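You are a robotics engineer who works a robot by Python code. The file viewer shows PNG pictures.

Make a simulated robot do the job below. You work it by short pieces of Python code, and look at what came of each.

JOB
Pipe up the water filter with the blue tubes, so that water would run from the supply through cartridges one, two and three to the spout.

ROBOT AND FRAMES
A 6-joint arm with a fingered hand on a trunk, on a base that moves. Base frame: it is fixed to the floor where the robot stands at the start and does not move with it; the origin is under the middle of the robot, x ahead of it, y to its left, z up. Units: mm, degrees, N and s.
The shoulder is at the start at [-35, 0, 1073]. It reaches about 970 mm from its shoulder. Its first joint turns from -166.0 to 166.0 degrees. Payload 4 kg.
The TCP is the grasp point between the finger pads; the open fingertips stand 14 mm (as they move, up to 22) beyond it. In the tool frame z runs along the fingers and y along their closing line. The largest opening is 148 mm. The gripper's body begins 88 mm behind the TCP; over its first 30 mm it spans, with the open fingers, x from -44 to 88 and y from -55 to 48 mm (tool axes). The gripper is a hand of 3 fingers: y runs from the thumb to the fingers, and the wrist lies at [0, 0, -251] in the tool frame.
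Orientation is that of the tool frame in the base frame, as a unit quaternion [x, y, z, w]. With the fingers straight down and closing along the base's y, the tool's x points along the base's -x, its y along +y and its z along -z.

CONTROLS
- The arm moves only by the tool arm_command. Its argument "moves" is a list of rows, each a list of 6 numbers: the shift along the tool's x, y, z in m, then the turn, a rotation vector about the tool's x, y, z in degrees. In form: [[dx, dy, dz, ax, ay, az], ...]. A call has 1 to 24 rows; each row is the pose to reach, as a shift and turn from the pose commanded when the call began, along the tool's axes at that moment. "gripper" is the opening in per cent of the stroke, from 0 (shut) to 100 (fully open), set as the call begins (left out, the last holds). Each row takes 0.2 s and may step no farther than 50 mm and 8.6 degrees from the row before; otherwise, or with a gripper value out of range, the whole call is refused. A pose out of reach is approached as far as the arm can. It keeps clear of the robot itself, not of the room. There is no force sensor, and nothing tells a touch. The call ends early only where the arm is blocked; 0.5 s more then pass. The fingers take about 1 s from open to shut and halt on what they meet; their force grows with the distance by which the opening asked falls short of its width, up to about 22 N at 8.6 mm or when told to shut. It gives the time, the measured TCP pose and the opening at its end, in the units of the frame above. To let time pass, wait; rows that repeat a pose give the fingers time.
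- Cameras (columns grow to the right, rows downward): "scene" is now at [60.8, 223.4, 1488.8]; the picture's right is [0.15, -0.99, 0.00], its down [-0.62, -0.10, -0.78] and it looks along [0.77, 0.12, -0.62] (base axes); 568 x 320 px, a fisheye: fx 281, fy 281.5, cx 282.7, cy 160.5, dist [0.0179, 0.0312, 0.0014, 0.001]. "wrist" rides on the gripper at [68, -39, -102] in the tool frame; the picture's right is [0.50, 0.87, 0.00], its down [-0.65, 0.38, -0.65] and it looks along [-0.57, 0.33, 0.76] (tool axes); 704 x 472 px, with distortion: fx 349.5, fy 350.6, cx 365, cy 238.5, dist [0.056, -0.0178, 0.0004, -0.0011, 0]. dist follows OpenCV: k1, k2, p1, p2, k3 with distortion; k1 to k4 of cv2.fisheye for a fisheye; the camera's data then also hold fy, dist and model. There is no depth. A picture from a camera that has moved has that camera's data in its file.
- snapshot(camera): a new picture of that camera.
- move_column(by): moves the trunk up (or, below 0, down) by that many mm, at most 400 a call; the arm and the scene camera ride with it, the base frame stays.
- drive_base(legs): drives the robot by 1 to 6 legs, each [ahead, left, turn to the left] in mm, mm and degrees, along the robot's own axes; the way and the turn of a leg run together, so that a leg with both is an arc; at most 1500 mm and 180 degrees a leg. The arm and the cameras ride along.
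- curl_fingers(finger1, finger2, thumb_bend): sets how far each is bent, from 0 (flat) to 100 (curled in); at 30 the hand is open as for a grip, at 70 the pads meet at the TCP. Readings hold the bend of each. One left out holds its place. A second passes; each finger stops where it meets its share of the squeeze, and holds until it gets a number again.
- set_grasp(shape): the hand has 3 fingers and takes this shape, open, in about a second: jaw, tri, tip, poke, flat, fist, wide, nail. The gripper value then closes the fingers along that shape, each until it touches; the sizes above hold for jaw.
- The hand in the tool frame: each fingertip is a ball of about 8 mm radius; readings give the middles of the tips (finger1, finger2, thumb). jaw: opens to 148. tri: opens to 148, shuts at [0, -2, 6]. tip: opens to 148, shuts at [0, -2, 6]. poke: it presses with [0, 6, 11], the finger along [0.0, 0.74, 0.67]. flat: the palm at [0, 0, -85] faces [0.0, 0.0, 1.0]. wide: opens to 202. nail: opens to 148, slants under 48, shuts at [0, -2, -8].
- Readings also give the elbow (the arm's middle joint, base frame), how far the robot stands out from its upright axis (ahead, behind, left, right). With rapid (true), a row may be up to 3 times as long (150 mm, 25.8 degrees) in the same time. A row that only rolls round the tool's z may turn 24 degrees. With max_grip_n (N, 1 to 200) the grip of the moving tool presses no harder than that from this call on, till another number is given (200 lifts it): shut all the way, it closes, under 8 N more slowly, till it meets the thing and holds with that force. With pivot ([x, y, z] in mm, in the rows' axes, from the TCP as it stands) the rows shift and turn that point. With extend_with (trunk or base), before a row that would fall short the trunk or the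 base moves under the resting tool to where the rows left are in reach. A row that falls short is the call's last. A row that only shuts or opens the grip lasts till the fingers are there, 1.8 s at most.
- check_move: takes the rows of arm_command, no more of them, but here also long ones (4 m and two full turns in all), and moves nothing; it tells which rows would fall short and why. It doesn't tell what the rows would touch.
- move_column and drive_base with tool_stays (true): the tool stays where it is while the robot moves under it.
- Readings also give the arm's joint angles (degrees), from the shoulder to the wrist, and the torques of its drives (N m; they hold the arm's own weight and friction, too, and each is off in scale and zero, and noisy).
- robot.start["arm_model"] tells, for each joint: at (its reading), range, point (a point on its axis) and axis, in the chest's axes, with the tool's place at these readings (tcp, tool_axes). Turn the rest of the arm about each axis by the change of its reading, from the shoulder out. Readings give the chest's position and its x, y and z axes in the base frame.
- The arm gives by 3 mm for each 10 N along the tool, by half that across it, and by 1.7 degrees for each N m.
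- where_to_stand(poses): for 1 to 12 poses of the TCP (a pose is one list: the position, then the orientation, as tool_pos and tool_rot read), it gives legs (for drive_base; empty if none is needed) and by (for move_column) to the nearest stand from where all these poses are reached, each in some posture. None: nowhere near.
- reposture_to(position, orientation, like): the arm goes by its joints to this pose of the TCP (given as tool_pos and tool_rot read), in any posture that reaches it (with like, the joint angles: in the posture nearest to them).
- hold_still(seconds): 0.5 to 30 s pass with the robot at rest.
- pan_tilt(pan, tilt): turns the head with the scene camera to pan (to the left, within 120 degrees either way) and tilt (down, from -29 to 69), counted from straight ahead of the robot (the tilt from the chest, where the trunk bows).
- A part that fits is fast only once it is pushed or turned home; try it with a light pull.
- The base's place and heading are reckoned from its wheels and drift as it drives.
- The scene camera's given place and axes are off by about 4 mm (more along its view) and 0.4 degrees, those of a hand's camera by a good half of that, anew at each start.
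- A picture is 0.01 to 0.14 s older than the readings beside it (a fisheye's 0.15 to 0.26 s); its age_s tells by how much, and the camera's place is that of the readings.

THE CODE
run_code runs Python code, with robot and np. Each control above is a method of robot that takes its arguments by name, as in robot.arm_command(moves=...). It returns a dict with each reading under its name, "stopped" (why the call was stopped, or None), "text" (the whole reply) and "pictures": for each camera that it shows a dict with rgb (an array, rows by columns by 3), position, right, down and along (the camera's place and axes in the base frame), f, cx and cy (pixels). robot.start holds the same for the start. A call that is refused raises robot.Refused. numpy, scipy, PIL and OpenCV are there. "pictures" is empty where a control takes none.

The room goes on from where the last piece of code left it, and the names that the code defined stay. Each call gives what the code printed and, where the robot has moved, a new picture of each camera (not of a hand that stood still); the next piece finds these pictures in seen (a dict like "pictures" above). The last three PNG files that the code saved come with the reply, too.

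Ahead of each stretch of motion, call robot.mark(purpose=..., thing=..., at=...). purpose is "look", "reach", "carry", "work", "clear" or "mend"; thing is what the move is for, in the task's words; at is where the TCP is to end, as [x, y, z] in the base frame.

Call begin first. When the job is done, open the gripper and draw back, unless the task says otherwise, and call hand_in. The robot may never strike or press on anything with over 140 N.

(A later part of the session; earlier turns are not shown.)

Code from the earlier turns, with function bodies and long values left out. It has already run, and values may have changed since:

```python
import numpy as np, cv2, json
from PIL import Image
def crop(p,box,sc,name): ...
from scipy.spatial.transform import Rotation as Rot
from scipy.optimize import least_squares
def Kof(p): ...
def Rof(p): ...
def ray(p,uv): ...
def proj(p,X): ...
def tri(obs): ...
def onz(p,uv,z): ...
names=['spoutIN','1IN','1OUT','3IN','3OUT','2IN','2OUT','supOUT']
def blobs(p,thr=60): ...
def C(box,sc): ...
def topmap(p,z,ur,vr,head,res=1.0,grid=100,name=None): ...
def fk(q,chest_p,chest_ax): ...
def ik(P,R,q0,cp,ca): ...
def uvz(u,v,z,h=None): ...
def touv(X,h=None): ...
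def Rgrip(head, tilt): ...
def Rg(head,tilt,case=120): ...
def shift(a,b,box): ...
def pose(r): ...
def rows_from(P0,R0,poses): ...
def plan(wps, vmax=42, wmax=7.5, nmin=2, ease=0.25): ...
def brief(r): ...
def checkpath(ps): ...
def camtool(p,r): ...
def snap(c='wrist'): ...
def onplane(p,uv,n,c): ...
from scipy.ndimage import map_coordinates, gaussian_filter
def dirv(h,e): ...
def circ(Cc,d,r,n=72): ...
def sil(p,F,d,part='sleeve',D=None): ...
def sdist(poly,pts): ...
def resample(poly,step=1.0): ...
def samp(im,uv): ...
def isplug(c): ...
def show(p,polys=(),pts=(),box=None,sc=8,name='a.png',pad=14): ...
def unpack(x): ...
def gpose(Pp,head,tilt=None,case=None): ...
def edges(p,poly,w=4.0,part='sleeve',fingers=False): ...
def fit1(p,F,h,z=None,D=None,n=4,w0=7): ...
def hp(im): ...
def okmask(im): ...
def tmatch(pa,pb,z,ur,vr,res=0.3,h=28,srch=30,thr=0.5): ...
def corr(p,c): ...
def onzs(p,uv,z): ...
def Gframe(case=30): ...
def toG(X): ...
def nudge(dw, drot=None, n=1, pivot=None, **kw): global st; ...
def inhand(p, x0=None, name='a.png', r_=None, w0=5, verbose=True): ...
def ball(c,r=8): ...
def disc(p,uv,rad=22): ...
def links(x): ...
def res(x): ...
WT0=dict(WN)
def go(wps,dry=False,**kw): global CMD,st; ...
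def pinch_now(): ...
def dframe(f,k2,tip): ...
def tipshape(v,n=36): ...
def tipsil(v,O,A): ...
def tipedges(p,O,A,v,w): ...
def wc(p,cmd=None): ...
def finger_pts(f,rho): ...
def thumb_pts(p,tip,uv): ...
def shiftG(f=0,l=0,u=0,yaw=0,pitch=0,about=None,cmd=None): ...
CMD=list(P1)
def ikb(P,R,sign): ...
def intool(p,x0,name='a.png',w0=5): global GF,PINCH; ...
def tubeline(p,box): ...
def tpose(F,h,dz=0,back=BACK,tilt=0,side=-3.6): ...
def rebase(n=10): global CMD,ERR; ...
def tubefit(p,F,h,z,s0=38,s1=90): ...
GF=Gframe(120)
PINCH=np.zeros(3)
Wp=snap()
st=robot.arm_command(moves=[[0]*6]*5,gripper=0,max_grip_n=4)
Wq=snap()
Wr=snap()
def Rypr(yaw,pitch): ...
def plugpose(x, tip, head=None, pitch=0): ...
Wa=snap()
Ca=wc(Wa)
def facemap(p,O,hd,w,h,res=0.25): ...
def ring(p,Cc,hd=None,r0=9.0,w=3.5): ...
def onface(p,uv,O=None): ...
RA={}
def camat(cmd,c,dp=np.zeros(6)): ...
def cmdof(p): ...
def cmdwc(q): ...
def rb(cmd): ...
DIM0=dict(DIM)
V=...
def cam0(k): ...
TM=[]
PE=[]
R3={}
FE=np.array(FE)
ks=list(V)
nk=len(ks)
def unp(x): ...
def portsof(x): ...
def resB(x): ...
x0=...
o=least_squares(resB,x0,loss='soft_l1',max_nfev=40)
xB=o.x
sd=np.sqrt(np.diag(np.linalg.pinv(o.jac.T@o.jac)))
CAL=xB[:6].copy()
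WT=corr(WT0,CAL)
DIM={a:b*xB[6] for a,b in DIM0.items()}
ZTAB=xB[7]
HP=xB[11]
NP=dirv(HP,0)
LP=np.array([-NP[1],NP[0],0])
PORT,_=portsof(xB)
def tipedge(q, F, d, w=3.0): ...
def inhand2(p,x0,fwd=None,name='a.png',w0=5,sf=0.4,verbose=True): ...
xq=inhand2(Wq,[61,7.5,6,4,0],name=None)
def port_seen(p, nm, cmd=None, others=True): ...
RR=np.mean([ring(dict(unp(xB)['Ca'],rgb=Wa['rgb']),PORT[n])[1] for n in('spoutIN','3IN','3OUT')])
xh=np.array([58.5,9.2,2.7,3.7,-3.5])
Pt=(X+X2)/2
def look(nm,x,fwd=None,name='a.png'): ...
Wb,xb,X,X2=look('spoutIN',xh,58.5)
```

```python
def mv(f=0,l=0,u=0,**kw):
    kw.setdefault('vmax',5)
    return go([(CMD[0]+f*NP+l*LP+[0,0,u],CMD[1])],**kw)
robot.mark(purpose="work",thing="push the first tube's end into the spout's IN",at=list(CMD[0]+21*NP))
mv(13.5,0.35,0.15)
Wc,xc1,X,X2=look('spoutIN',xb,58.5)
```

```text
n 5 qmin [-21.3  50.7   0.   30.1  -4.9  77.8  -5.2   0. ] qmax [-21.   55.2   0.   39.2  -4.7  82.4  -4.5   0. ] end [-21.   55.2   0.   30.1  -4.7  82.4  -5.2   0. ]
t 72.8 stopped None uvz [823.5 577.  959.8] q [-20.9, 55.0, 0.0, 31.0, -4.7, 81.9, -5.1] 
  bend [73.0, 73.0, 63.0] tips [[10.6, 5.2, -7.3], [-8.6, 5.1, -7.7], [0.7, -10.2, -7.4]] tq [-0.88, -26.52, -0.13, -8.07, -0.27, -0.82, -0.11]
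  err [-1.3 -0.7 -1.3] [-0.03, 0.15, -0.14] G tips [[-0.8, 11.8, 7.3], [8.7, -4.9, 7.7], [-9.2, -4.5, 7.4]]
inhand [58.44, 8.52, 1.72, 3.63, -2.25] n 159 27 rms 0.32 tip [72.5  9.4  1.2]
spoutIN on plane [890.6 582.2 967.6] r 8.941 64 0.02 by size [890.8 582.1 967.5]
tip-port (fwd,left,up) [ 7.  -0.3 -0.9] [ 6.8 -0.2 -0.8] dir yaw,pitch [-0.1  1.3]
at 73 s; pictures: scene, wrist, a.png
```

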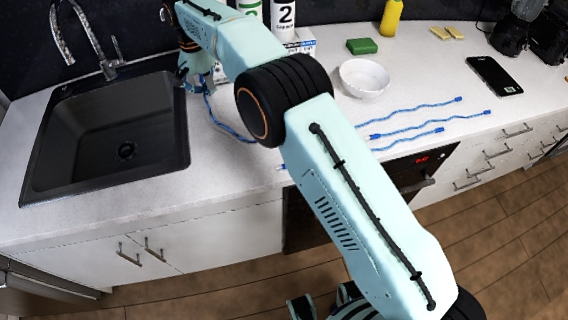

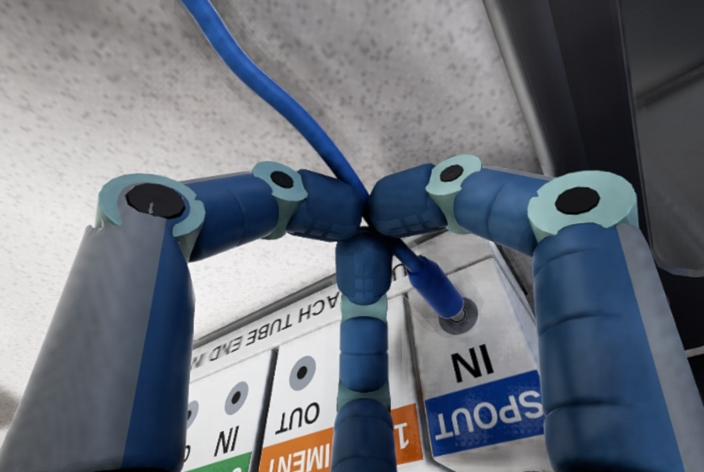

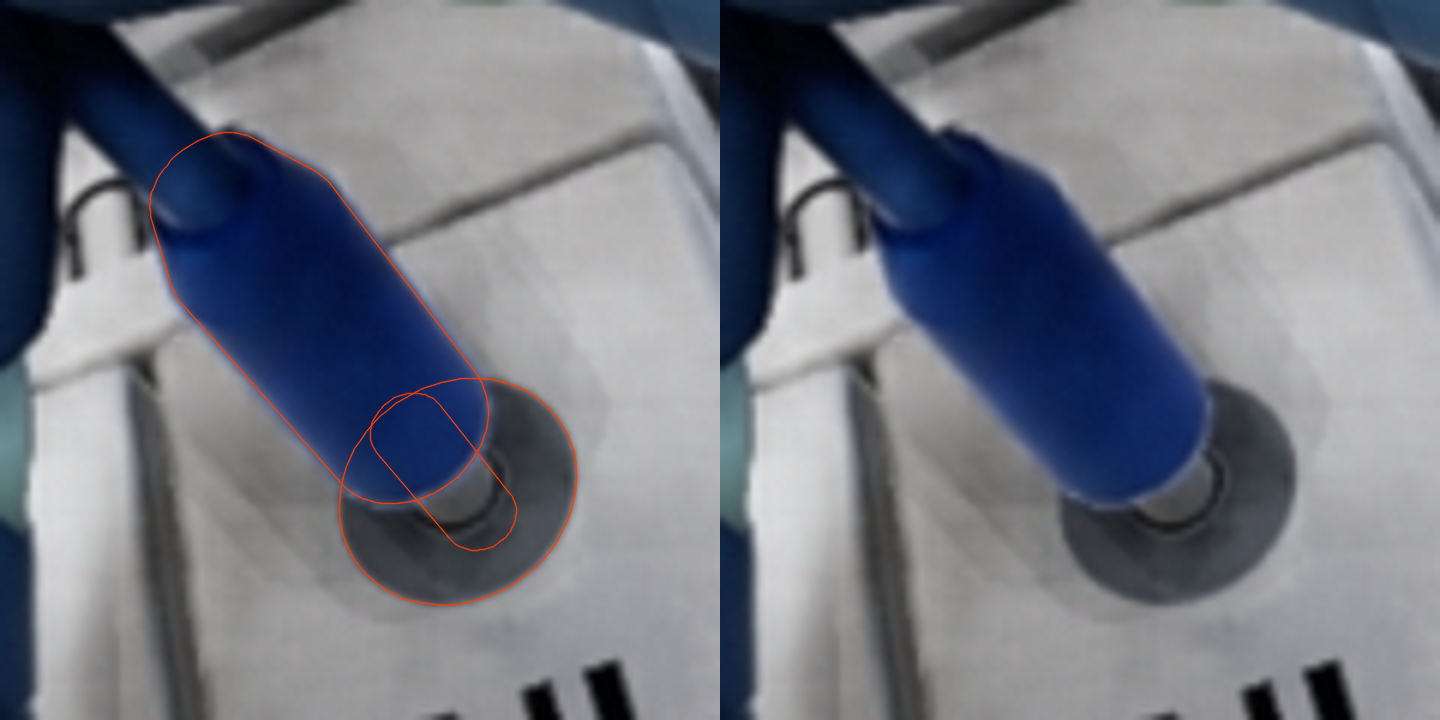

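```python
def seat(nm,p=None,name='a.png',g0=7,verbose=True):
    # plug in its port: gap between the sleeve's front and the face, yaw and pitch
    p=snap() if p is None else p;c_=wc(p)
    try: X,r,k,md=ring(c_,PORT[nm]);assert k>15 and abs(r-RR)<.4
    except Exception: X=PORT[nm];k=0;r=0
    best=None
    for g in (g0,g0-3,g0+3):
        x=np.array([g,0,0.]);FD=lambda x:(X-x[0]*dirv(HP+x[1],x[2]),dirv(HP+x[1],x[2]))
        for it in range(5):
            e_=edges(c_,sil(c_,*FD(x)),6 if it<3 else 2.5)
            if len(e_)<10: break
            o=least_squares(lambda x:sdist(sil(c_,*FD(x)),e_),x,loss='soft_l1',f_scale=.3);x=o.x
        sc_=np.sum(np.abs(o.fun)<.6)
        if best is None or sc_>best[0]: best=(sc_,x,e_,np.std(o.fun))
    _,x,e_,sd=best;F,d=FD(x)
    if verbose: print(nm,'gap,yaw,pitch',x.round(2).tolist(),'n',len(e_),'rms',round(sd,2),'ring',k,round(r,2),'front in hand',toG(CMD[1].T@(F-CMD[0])),'push N',round(-st['joint torques'][5]/.245,1))
    c=proj(c_,X);box=tuple(np.clip((int(c[0]-85),int(c[1]-90),int(c[0]+35),int(c[1]+30)),0,[704,472,704,472]).tolist())
    if name:
        a=show(c_,[sil(c_,F,d),proj(c_,circ(X,NP,RR))],box=box,sc=6,name=None)[0];b=show(c_,[],box=box,sc=6,name=None)[0];Image.fromarray(np.hstack([a,b])).save(name)
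    return x
seat('spoutIN',Wc,name=None)
mv(5)
xs=seat('spoutIN',g0=5)
```

```text
spoutIN gap,yaw,pitch [9.68, -1.42, -1.33] n 158 rms 0.18 ring 64 8.94 front in hand [55.9  8.9  3.3] push N 3.3
n 3 qmin [-20.9  56.    0.   24.3  -4.7  83.1  -5.6   0. ] qmax [-20.8  58.1   0.   28.6  -4.7  85.3  -5.4   0. ] end [-20.8  58.1   0.   24.3  -4.7  85.3  -5.6   0. ]
t 73.7 stopped None uvz [829.7 577.6 959.7] q [-20.8, 57.6, 0.0, 25.6, -4.6, 84.7, -5.4] 
  bend [73.0, 74.0, 63.0] tips [[10.9, 4.0, -6.9], [-8.6, 5.1, -7.7], [0.7, -10.2, -7.4]] tq [-0.66, -26.74, -0.15, -8.56, -0.39, -1.08, -0.08]
  err [-0.1 -0.1 -1.4] [-0.03, 0.15, -0.14] G tips [[-2.0, 11.4, 6.9], [8.7, -4.9, 7.7], [-9.2, -4.5, 7.4]]
spoutIN gap,yaw,pitch [5.96, -2.43, -2.57] n 161 rms 0.25 ring 47 8.92 front in hand [54.7  8.4  3.4] push N 4.4
at 74 s; pictures: scene, wrist, a.png
```

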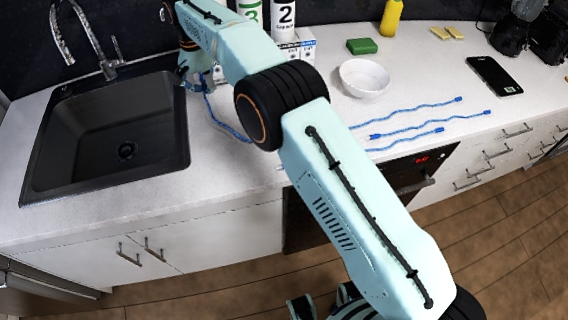

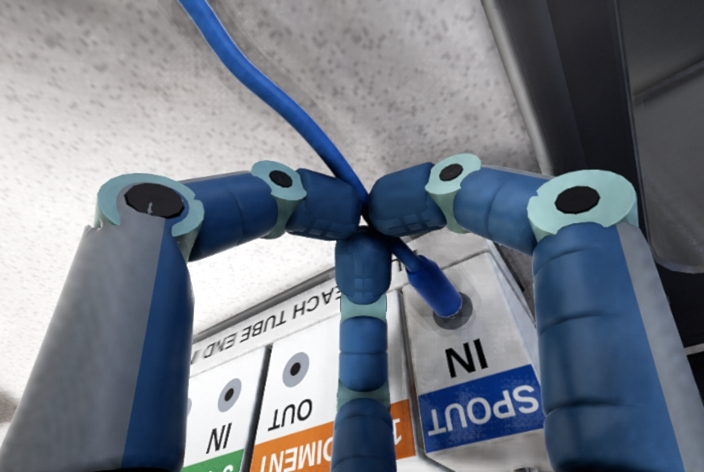

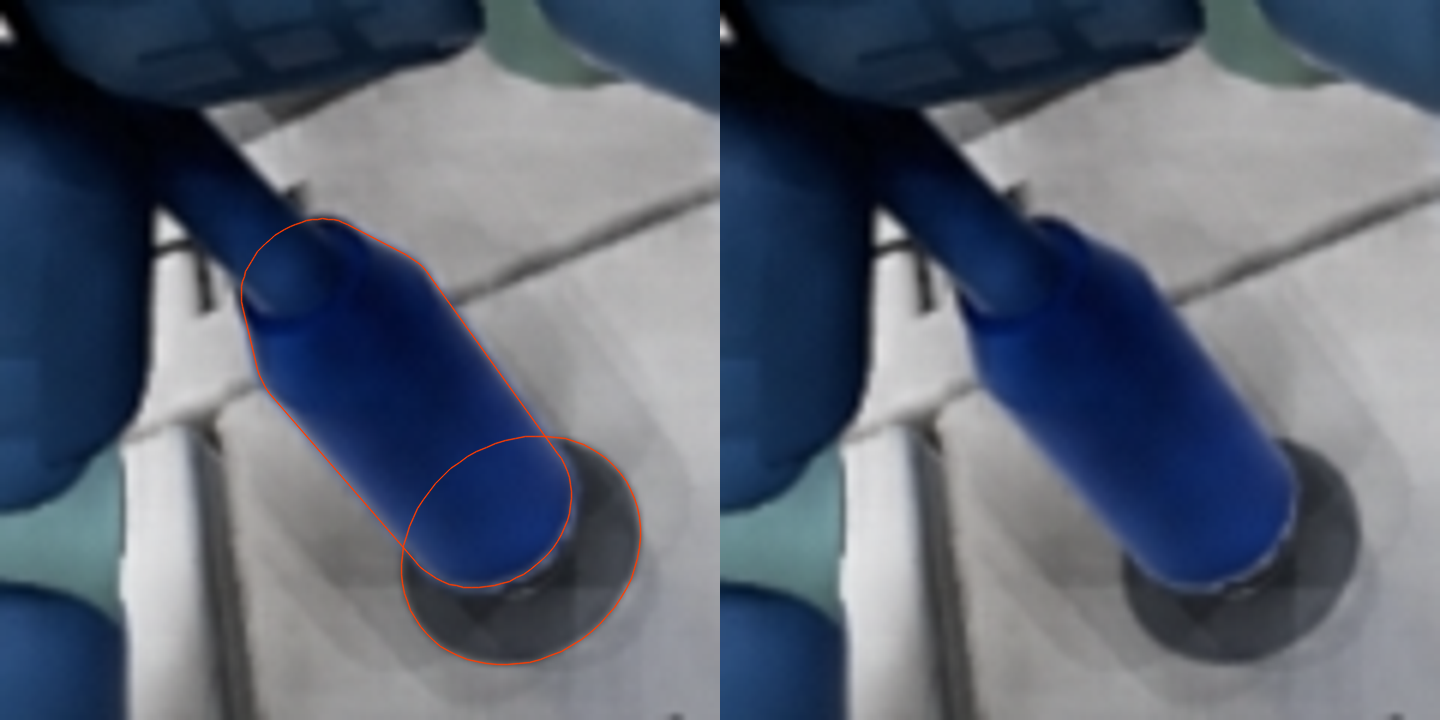

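```python
def mvl(f=0,l=0,u=0,lean=0,yaw=0,**kw):
    kw.setdefault('vmax',5);piv=CMD[0]+CMD[1]@[0,0,-6.]
    Q=Rot.from_rotvec(-np.radians(lean)*LP+np.radians(yaw)*np.array([0,0,1.])).as_matrix()
    return go([(piv+Q@(CMD[0]-piv)+f*NP+l*LP+[0,0,u],Q@CMD[1])],**kw)
mvl(5,-0.5,-0.7,lean=3)
xs=seat('spoutIN',g0=3)
```

```text
n 3 qmin [-21.   54.1   0.   26.8  -5.8  78.1  -5.5   0. ] qmax [-20.8  56.9   0.   32.6  -5.   83.2  -4.9   0. ] end [-21.   54.1   0.   32.6  -5.8  78.1  -4.9   0. ]
t 74.7 stopped None uvz [833.4 577.1 958.7] q [-21.1, 54.0, 0.0, 33.3, -6.0, 78.2, -4.8] 
  bend [73.0, 74.0, 62.0] tips [[11.2, 3.3, -6.8], [-7.3, 3.9, -9.0], [0.1, -11.8, -5.9]] tq [-0.39, -27.23, -0.13, -9.56, -0.68, -1.92, -0.04]
  err [-1.7 -0.  -1.7] [-0.55, 0.46, 0.14] G tips [[-2.7, 11.3, 6.8], [7.0, -4.4, 9.0], [-10.3, -5.8, 5.9]]
spoutIN gap,yaw,pitch [4.97, -2.8, -3.48] n 161 rms 0.29 ring 47 8.83 front in hand [50.8  9.   3.9] push N 7.8
at 75 s; pictures: scene, wrist, a.png
```

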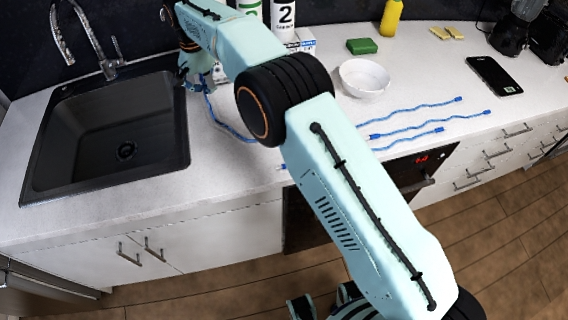

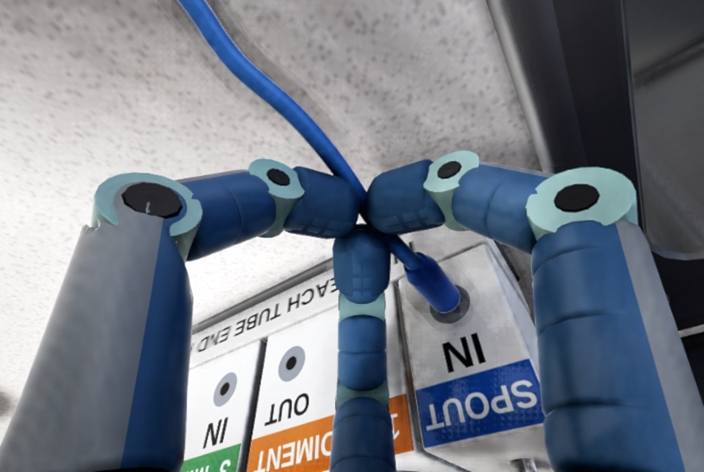

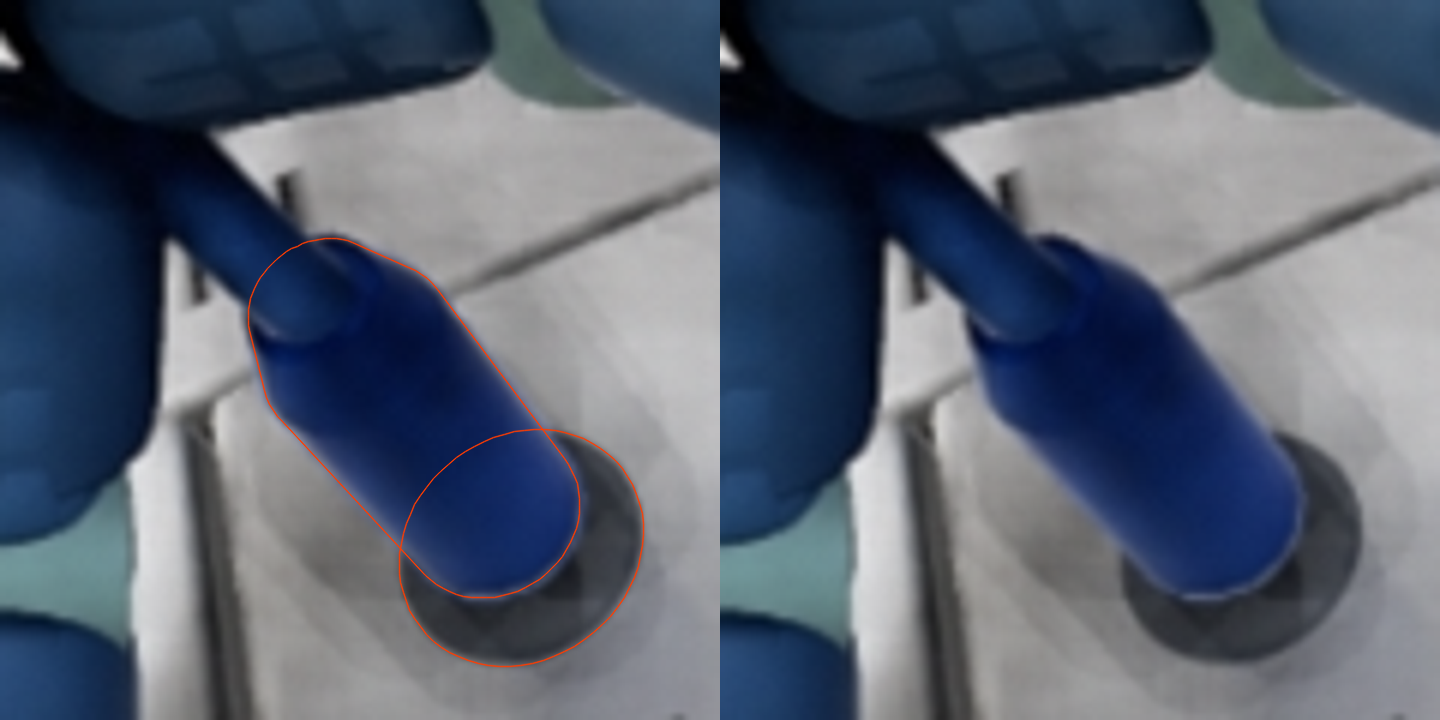

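```python
def wcx(p,nm):
    # camera pose with its depth to the face set by the visible rings
    return wc(p)
mvl(4,-0.3,-1.0,lean=3,max_grip_n=6)
xs=seat('spoutIN',g0=3)
```

```text
n 2 qmin [-21.1  51.    0.   36.5  -7.2  71.6  -4.5   0. ] qmax [-21.   52.4   0.   39.5  -6.5  74.7  -4.    0. ] end [-21.1  51.    0.   39.5  -7.2  71.6  -4.    0. ]
t 75.4 stopped None uvz [835.1 577.6 958. ] q [-21.4, 50.6, 0.0, 40.7, -7.5, 71.4, -3.8] 
  bend [73.0, 75.0, 63.0] tips [[12.0, 2.4, -6.8], [-6.8, 2.2, -8.4], [-0.2, -10.1, -7.0]] tq [-0.11, -26.87, -0.12, -10.37, -0.71, -2.11, -0.08]
  err [-4.3  0.8 -1.4] [-0.43, 0.22, 0.19] G tips [[-3.9, 11.6, 6.8], [5.3, -4.8, 8.4], [-8.6, -5.2, 7.0]]
spoutIN gap,yaw,pitch [4.7, -3.09, -4.51] n 157 rms 0.35 ring 36 8.77 front in hand [47.1  8.8  3.2] push N 8.6
at 75 s; pictures: scene, wrist, a.png
```

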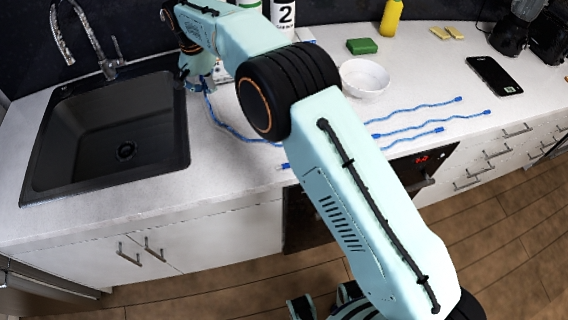

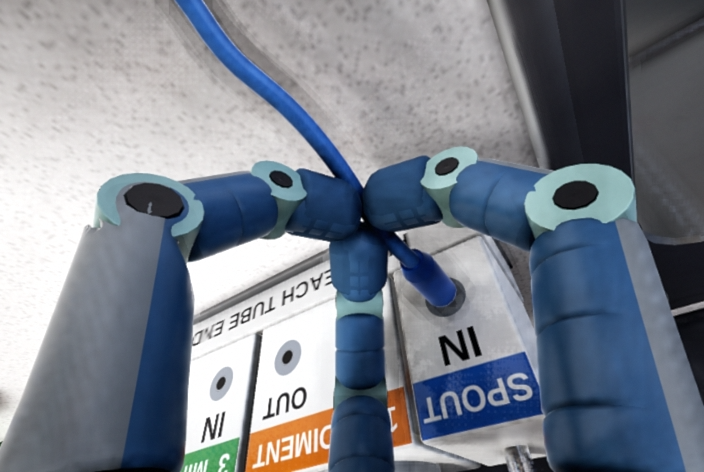

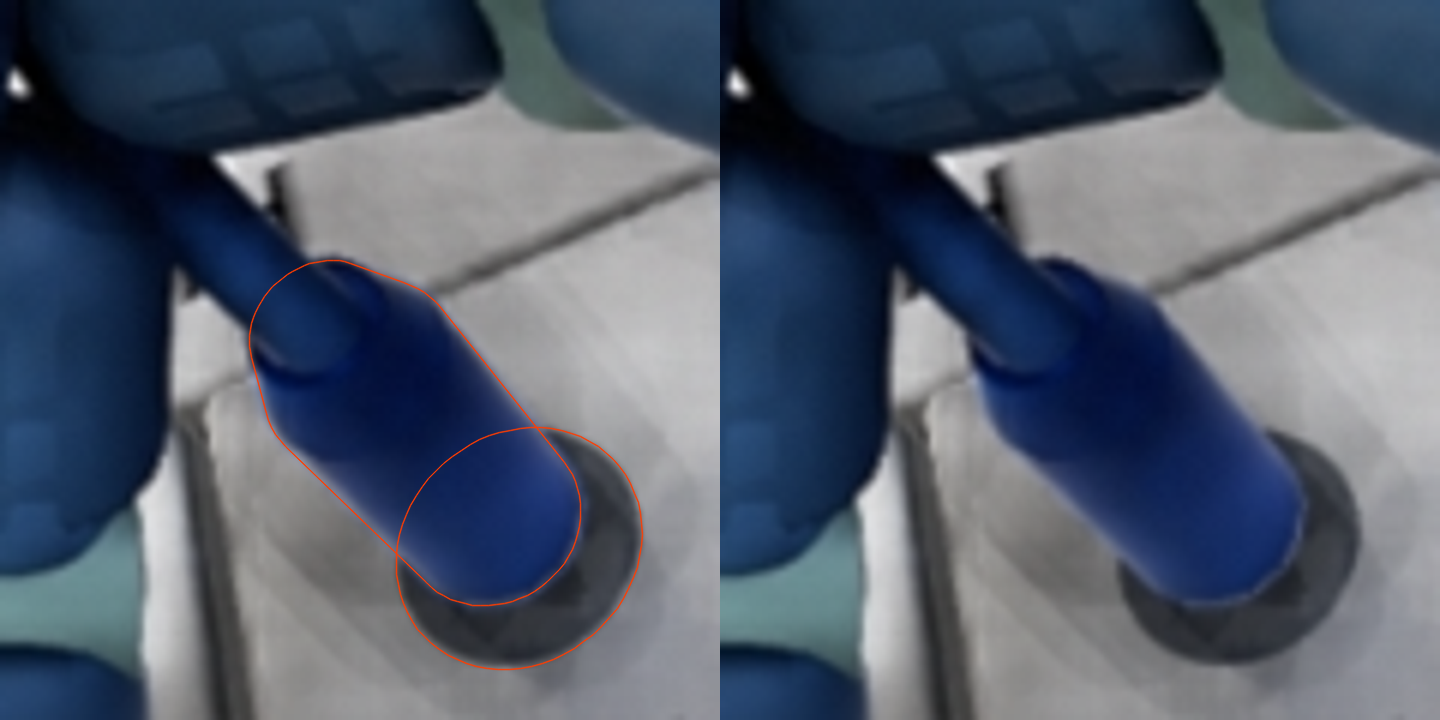

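```python
def camfix(p,nms=None):
    # refine the camera's place from all the rings it sees
    c_=wc(p);ob=[]
    for n in names:
        uv=proj(c_,PORT[n])
        if not(20<uv[0]<684 and 20<uv[1]<455): continue
        try: X,r,k,md=ring(c_,PORT[n])
        except Exception: continue
        if k>25 and abs(r-RR)<.45 and md<.12 and np.linalg.norm(X-PORT[n])<8: ob.append((n,proj(c_,X),r,k,np.linalg.norm(X-c_['position'])))
    def res(dp):
        q=dict(c_,position=c_['position']+dp);out=[dp/3.]
        for n,uv,r,k,dist in ob: out+=[(proj(q,PORT[n])-uv)/.3*min(k/60,1),[(np.linalg.norm(PORT[n]-q['position'])-dist*RR/r)/1.0*k/90]]
        return np.concatenate(out)
    dp=least_squares(res,np.zeros(3),loss='soft_l1').x
    return dict(c_,position=c_['position']+dp),dp,[o_[0] for o_ in ob]
def seat(nm,p=None,name='a.png',g0=5,verbose=True):
    p=snap() if p is None else p;c_,dp,used=camfix(p);X=PORT[nm];best=None
    FD=lambda x:(X-x[0]*dirv(HP+x[1],x[2]),dirv(HP+x[1],x[2]))
    for g in (g0,g0-3,g0+3):
        x=np.array([g,0,0.])
        for it in range(5):
            e_=edges(c_,sil(c_,*FD(x)),6 if it<3 else 2.5)
            if len(e_)<10: break
            o=least_squares(lambda x:np.r_[sdist(sil(c_,*FD(x)),e_),x[1:]*.1],x,loss='soft_l1',f_scale=.3);x=o.x
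        if len(e_)<10: continue
        sc_=np.sum(np.abs(o.fun)<.6)
        if best is None or sc_>best[0]: best=(sc_,x,e_,np.std(o.fun))
    _,x,e_,sd=best;F,d=FD(x);B=np.array([NP,LP,[0,0,1]])
    if verbose: print(nm,'gap,yaw,pitch',x.round(2).tolist(),'n',len(e_),'rms',round(sd,2),'rings',used,'cam off',B@dp,'front in hand',toG(CMD[1].T@(F-CMD[0]-dp)),'tq6',st['joint torques'][5])
    c=proj(c_,X);box=tuple(np.clip((int(c[0]-85),int(c[1]-90),int(c[0]+35),int(c[1]+30)),0,[704,472,704,472]).tolist())
    if name:
        a=show(c_,[sil(c_,F,d),proj(c_,circ(X,NP,RR))],[e_[::3]],box=box,sc=6,name=None)[0];b=show(c_,[],box=box,sc=6,name=None)[0];Image.fromarray(np.hstack([a,b])).save(name)
    return x
xs=seat('spoutIN',name=None)
def pushpose(nm,dist,lean=22,yaw=-4,left=3.0,up=7.5):
    R=Rg(HP+yaw,lean,120);return PORT[nm]-dist*NP-R@(GF@[0,left,up]),R
go([pushpose('spoutIN',xs[0]+46)],gripper=7.5,vmax=4,wmax=4)
Wd=snap();xs=seat('spoutIN',Wd)
```

```text
spoutIN gap,yaw,pitch [2.58, -0.97, -1.47] n 155 rms 0.34 rings ['spoutIN', '1OUT', '3IN'] cam off [-3.5  1.2 -0.5] front in hand [52.2  7.9 -0.8] tq6 -2.11
n 6 qmin [-23.3  41.8   0.   41.6 -17.5  50.3  -3.5   0. ] qmax [-21.3  50.    0.   60.3  -7.8  69.6   5.4   0. ] end [-23.3  41.8   0.   60.3 -17.5  50.3   5.4   0. ]
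t 76.8 stopped None uvz [845.  579.6 959.7] q [-23.6, 41.7, 0.0, 60.5, -17.8, 50.6, 5.7] 
  bend [72.0, 72.0, 60.0] tips [[11.5, 7.0, -8.1], [-11.6, 6.3, -7.8], [-0.1, -13.9, -8.3]] tq [-2.04, -23.78, -0.1, -7.57, -0.19, -0.58, -0.04]
  err [ 0.5  0.3 -0.1] [-0.2, 0.19, -0.1] G tips [[0.3, 13.5, 8.1], [11.3, -6.9, 7.8], [-12.0, -7.0, 8.3]]
spoutIN gap,yaw,pitch [7.58, -6.27, -4.82] n 76 rms 0.27 rings ['spoutIN', '1IN', '1OUT', '3IN'] cam off [-1.5  0.8  0.9] front in hand [39.3  6.  -8.7] tq6 -0.58
at 77 s; pictures: scene, wrist, a.png
```

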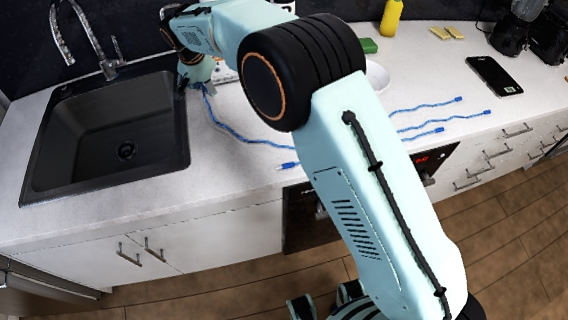

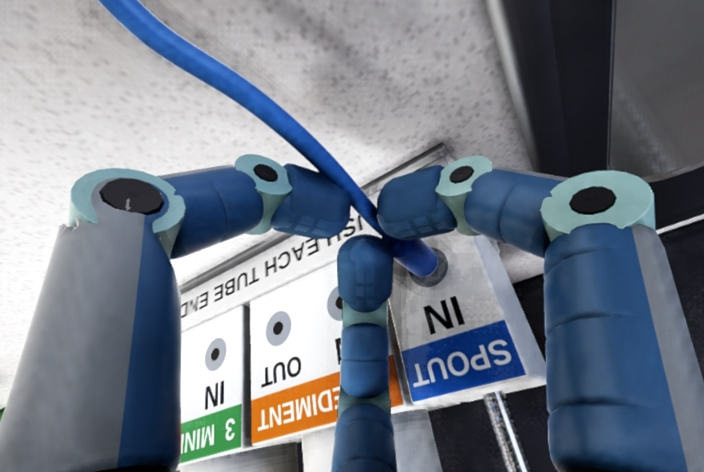

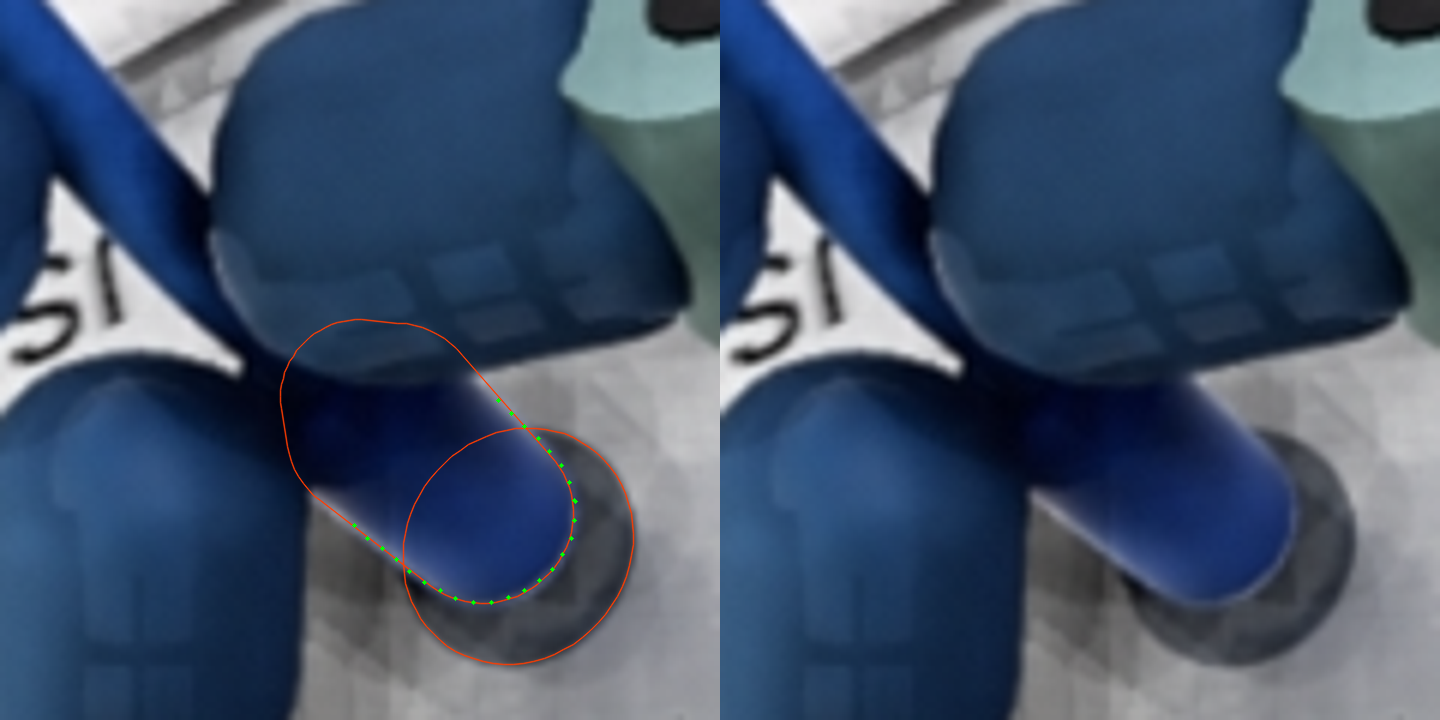

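```python
def camfix(p,own=None):
    c_=wc(p);ob=[]
    for n in names:
        uv=proj(c_,PORT[n])
        if not(20<uv[0]<684 and 20<uv[1]<455): continue
        try: X,r,k,md=ring(c_,PORT[n])
        except Exception: continue
        if k>22 and abs(r-RR)<.5 and md<.12 and np.linalg.norm(X-PORT[n])<9: ob.append((n,proj(c_,X),r,k,np.linalg.norm(X-c_['position'])))
    def cam(x):
        q=dict(c_,position=c_['position']+x[:3]);Q=Rot.from_rotvec(np.radians(x[3:])).as_matrix()
        for k in('right','down','along'): q[k]=Q@c_[k]
        return q
    def res(x):
        q=cam(x);out=[x[:3]/3.,x[3:]/.4]
        for n,uv,r,k,dist in ob: out+=[(proj(q,PORT[n])-uv)/.25*min(k/70,1)**2,[(np.linalg.norm(PORT[n]-q['position'])-dist*RR/r)/1.0*(k/90)**2]]
        return np.concatenate(out)
    x=least_squares(res,np.zeros(6),loss='soft_l1').x
    return cam(x),x[:3],[(o_[0],o_[3],round(o_[2],2)) for o_ in ob]
seat('spoutIN',Wd,name=None)
tq=st['joint torques'][5]
st=robot.arm_command(moves=[[0]*6]*3,gripper=0,max_grip_n=14);brief(st)
We=snap();seat('spoutIN',We,name='b.png')
mv(6);Wf=snap();xs=seat('spoutIN',Wf)
```

```text
spoutIN gap,yaw,pitch [8.15, -6.72, -4.81] n 75 rms 0.29 rings [('spoutIN', 50, np.float64(8.92)), ('1IN', 42, np.float64(8.83)), ('1OUT', 90, np.float64(8.86)), ('3IN', 90, np.float64(8.84))] cam off [-1.3  1.   0.6] front in hand [38.8  5.8 -8. ] tq6 -0.58
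t 80.7 stopped None uvz [844.2 578.9 959.1] q [-23.5, 41.7, 0.0, 60.4, -17.7, 50.6, 5.7] 
  bend [75.0, 76.0, 63.0] tips [[5.4, 2.9, -8.7], [-3.1, 0.8, -8.8], [-0.4, -8.5, -8.4]] tq [-2.8, -23.16, -0.17, -6.66, 0.09, -0.05, -0.08]
spoutIN gap,yaw,pitch [9.2, -8.04, -5.69] n 73 rms 0.4 rings [('spoutIN', 50, np.float64(9.0)), ('1IN', 39, np.float64(8.88)), ('1OUT', 90, np.float64(8.9)), ('3IN', 90, np.float64(8.89))] cam off [-0.6  0.8  0.5] front in hand [37.3  6.3 -7.1] tq6 -0.05
n 3 qmin [-23.5  42.2   0.   57.8 -17.5  50.8   4.9   0. ] qmax [-23.3  43.    0.   59.4 -17.2  51.5   5.4   0. ] end [-23.3  43.    0.   57.8 -17.2  51.5   4.9   0. ]
t 81.7 stopped None uvz [849.2 579.1 958.2] q [-23.3, 42.8, 0.0, 58.3, -17.3, 51.6, 5.0] 
  bend [76.0, 76.0, 63.0] tips [[5.5, 1.7, -9.3], [-3.1, 0.8, -8.8], [-0.4, -8.5, -8.4]] tq [-1.21, -24.08, -0.13, -8.63, -0.41, -1.27, -0.09]
  err [-1.3 -0.1 -1.6] [-0.26, 0.36, -0.06] G tips [[-1.3, 5.6, 9.3], [2.2, -2.3, 8.8], [-7.2, -4.6, 8.4]]
spoutIN gap,yaw,pitch [9.94, -9.09, -6.92] n 71 rms 0.36 rings [('spoutIN', 40, np.float64(8.89)), ('1IN', 45, np.float64(8.84)), ('1OUT', 90, np.float64(8.82)), ('3IN', 90, np.float64(8.8))] cam off [-1.8  0.8  0.1] front in hand [32.4  6.2 -4.4] tq6 -1.27
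at 82 s; pictures: scene, wrist, b.png, a.png
```

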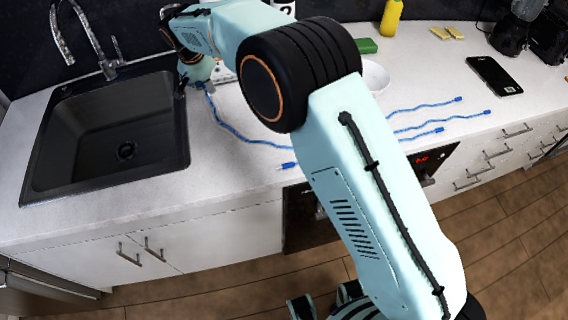

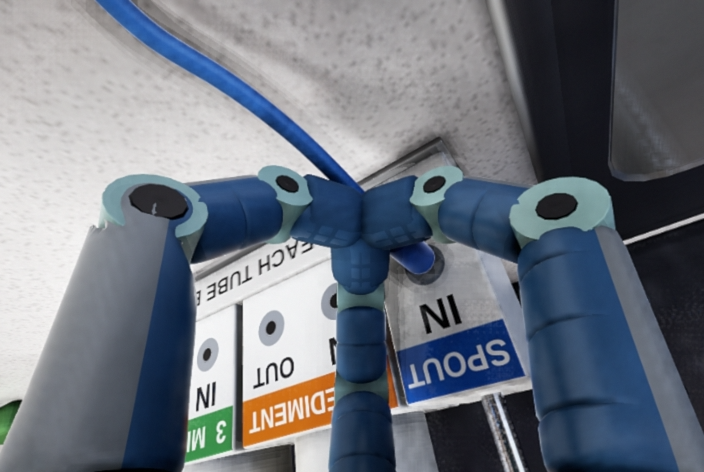

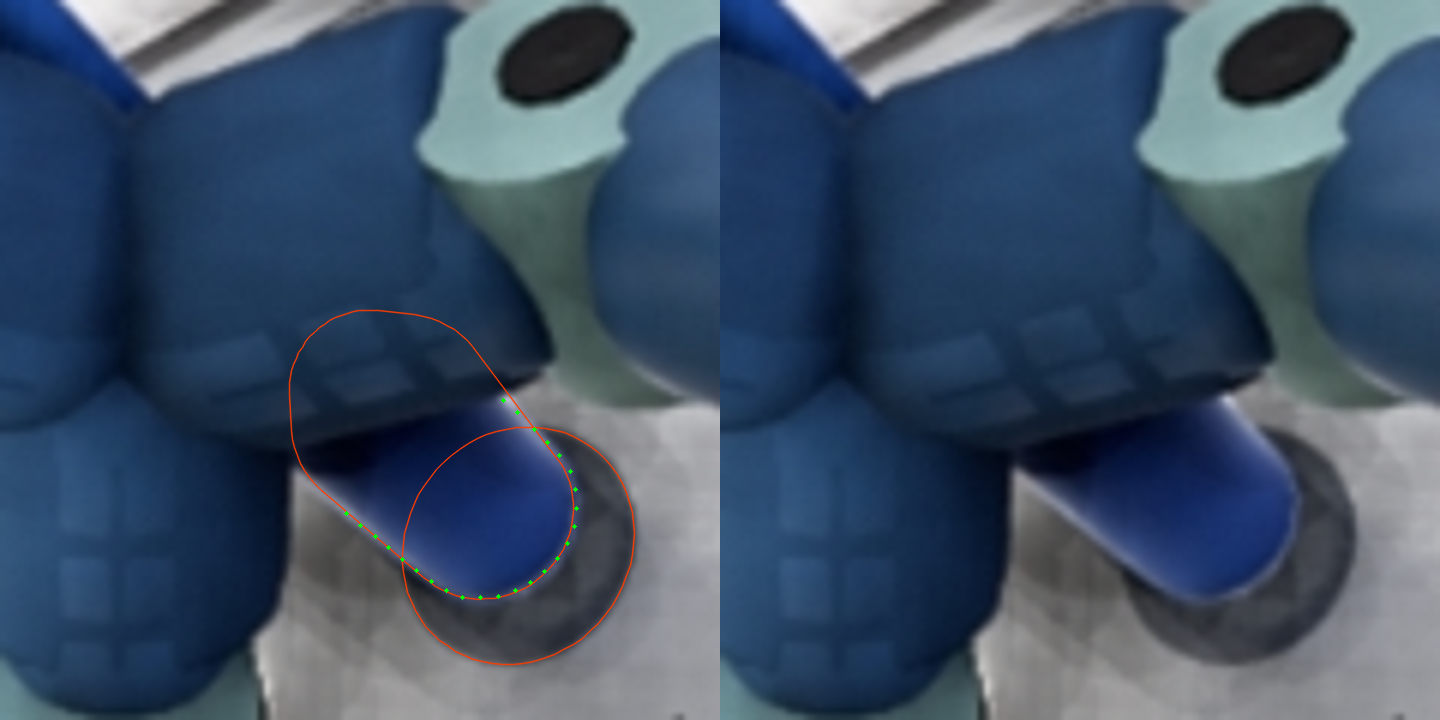

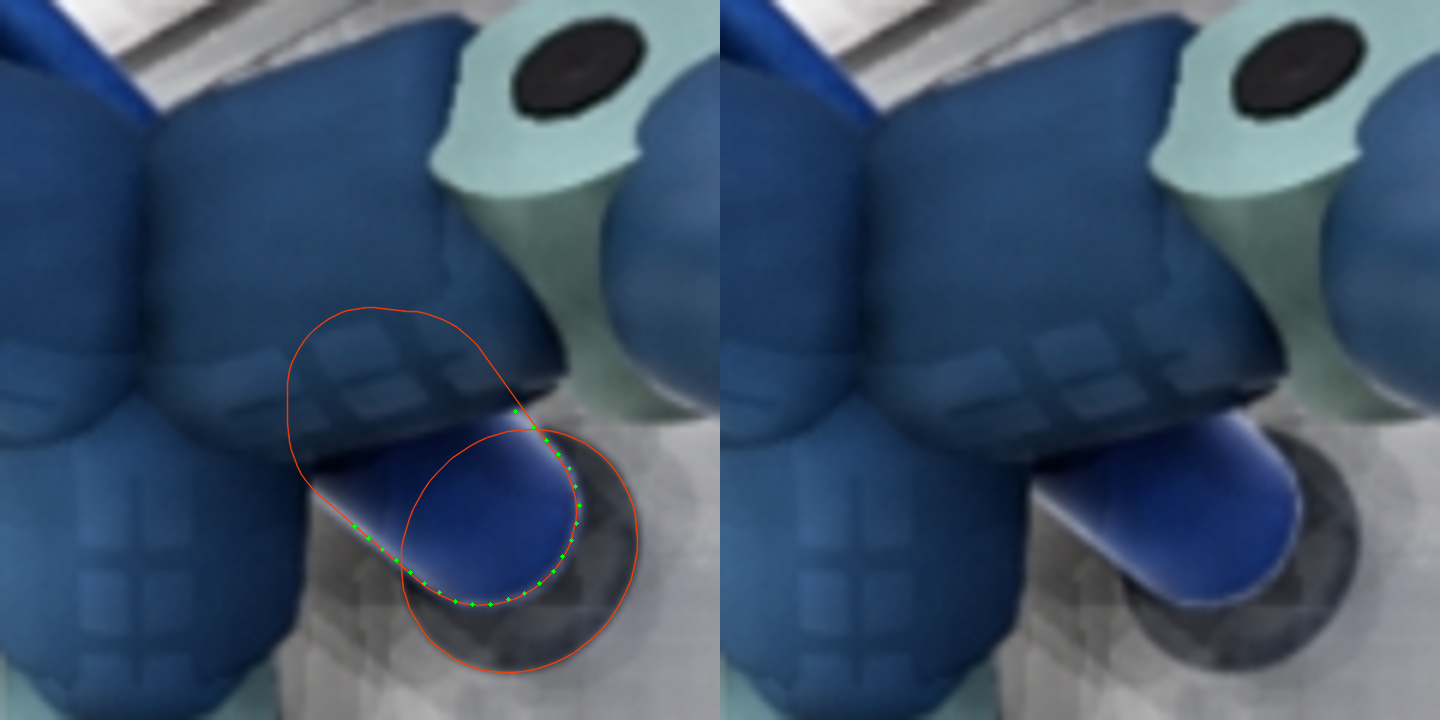

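```python
import inspect
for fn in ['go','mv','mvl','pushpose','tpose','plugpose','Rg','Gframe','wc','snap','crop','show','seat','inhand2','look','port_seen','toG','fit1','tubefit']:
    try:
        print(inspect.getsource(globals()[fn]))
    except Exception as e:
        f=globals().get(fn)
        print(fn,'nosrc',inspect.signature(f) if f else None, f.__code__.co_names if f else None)
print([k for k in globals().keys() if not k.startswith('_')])
print(st['text'])
p=snap(); ps=snap('scene')
from PIL import Image
Image.fromarray(p['rgb']).resize((1408,944),Image.LANCZOS).save('w.png')
Image.fromarray(ps['rgb']).resize((1704,960),Image.LANCZOS).save('s.png')
```

```text
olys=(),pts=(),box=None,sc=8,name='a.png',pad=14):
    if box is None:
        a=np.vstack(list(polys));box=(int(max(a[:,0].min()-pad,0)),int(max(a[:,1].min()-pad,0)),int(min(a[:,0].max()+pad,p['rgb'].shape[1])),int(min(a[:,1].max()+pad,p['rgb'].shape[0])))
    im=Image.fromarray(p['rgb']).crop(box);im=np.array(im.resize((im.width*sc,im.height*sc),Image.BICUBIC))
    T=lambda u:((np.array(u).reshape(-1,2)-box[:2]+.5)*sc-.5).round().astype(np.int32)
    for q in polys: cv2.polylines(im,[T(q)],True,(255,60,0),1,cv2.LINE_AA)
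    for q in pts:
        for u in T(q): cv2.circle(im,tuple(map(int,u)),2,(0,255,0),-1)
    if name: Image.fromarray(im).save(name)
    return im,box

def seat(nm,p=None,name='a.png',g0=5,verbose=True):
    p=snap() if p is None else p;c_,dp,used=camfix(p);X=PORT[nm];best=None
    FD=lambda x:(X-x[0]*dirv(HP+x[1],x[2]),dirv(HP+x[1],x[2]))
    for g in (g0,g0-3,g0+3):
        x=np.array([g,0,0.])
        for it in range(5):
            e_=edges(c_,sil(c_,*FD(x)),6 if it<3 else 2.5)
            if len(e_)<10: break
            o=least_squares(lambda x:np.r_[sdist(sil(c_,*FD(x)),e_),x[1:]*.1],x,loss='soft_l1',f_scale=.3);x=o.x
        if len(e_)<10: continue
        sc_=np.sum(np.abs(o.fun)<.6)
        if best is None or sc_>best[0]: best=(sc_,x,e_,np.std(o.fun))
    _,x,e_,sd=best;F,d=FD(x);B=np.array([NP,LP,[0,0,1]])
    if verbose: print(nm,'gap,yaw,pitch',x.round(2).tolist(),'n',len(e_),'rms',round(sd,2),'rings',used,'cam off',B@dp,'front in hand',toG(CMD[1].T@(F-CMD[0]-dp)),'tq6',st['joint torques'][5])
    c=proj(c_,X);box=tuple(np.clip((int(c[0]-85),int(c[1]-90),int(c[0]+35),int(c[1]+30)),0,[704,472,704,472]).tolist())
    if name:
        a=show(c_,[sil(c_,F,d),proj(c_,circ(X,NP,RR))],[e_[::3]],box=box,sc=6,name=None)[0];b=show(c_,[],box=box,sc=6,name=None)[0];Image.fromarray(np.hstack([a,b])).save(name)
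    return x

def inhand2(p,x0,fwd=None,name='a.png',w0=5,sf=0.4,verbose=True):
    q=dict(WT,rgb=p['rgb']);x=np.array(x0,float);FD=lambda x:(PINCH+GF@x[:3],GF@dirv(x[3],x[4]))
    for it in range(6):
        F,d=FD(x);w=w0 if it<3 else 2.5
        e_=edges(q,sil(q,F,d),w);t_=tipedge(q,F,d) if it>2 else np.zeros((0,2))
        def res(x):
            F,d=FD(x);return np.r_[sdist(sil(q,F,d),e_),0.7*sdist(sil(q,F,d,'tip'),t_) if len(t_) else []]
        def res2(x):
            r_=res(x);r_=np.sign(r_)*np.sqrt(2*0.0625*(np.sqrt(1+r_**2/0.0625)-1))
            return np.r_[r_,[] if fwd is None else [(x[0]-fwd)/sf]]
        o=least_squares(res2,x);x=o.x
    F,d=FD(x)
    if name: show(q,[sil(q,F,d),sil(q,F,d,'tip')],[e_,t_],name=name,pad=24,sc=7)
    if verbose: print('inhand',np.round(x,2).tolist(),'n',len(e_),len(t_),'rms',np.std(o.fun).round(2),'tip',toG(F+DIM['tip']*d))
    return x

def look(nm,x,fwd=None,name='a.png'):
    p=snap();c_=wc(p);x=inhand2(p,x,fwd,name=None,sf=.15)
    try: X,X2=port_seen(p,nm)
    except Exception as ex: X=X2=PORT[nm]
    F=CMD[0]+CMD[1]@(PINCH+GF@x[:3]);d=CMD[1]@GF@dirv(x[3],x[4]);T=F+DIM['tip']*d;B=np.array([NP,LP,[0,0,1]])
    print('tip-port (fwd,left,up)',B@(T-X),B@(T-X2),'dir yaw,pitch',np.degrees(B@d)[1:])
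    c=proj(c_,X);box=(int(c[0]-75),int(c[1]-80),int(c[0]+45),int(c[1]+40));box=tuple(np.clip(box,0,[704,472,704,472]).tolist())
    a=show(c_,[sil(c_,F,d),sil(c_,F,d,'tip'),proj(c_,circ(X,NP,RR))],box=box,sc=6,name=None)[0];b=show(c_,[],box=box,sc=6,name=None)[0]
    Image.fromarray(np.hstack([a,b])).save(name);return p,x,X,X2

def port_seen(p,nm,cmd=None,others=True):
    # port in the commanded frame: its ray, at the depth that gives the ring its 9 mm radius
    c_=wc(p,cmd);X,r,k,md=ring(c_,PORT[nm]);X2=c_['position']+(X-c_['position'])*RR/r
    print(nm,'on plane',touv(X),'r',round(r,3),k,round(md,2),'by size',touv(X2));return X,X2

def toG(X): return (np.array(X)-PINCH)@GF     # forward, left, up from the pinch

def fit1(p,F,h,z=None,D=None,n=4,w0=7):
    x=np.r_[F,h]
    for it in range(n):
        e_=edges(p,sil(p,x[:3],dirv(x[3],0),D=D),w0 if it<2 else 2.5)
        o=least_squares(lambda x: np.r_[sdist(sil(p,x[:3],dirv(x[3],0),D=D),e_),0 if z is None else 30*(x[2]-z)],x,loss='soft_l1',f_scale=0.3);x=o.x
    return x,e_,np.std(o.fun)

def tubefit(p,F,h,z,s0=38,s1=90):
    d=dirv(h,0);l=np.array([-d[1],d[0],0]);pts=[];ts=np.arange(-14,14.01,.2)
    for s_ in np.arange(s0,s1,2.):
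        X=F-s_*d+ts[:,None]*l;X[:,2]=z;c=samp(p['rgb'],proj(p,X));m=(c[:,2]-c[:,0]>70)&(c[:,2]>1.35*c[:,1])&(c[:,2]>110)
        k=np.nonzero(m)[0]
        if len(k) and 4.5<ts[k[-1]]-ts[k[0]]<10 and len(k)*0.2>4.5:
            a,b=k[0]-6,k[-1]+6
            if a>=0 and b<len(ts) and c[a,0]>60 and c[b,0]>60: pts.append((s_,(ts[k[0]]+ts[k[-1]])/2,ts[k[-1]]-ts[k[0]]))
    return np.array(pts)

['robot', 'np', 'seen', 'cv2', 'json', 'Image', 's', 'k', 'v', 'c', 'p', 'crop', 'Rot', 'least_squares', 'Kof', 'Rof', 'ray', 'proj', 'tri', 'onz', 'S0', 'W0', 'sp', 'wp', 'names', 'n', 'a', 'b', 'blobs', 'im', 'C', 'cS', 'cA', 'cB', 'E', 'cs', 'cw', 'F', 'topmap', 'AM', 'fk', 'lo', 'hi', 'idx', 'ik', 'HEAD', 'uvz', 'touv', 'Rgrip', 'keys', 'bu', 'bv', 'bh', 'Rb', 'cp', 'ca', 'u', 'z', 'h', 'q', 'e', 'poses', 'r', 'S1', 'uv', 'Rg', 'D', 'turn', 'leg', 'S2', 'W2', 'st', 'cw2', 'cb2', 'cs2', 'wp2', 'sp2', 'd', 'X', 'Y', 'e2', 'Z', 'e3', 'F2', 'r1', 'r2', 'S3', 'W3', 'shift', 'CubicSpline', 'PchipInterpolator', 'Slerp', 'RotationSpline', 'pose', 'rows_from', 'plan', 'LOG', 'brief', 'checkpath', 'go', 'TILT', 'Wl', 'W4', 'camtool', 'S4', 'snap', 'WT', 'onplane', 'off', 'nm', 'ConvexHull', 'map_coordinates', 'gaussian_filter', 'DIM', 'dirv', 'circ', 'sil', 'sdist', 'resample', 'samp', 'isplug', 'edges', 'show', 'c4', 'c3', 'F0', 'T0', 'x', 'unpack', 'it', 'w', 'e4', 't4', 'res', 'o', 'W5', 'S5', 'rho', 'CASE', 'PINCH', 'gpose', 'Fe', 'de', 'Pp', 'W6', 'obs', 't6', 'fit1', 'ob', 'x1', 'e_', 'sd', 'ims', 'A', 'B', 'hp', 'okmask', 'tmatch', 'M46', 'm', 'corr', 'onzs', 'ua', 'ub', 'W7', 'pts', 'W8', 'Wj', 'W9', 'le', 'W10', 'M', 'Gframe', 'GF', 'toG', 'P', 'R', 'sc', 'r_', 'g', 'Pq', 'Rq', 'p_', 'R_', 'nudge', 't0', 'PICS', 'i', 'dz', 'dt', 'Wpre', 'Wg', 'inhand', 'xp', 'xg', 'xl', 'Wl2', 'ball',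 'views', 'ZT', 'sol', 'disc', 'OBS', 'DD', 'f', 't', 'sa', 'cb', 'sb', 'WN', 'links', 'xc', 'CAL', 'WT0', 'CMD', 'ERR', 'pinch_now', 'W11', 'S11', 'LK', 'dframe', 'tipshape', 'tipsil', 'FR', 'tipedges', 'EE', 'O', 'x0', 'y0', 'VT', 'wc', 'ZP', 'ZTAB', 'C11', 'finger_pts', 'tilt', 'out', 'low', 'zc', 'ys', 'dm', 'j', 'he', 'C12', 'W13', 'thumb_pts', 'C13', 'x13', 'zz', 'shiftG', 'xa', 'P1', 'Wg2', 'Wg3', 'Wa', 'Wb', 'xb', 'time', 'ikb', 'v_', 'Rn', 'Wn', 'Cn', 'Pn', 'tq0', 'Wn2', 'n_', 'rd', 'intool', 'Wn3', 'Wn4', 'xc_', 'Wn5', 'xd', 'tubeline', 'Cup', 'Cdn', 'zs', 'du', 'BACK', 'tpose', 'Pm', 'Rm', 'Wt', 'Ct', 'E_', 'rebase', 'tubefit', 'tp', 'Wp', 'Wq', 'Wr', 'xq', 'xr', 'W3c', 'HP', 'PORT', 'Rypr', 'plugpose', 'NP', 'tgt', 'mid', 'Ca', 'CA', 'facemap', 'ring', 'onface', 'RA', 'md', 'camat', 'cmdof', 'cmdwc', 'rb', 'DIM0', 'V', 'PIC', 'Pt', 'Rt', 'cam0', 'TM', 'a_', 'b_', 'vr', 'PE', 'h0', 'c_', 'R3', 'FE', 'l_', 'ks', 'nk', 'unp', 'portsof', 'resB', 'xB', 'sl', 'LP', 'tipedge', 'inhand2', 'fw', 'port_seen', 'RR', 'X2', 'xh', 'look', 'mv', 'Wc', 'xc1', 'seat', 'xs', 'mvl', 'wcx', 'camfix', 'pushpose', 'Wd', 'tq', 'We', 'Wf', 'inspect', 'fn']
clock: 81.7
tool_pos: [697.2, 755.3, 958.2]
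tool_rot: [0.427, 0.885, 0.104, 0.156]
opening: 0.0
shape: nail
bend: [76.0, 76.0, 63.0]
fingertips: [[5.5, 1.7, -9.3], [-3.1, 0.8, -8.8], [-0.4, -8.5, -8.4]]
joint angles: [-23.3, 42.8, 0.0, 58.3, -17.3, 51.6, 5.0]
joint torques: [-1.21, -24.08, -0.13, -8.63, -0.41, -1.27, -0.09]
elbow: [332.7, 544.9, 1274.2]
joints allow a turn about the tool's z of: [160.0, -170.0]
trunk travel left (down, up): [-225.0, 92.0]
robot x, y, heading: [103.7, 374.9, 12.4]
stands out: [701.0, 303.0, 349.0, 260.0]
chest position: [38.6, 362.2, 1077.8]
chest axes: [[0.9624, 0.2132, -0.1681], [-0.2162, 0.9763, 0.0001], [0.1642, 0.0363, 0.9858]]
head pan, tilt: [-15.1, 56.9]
at 82 s; pictures: w.png, s.png
```

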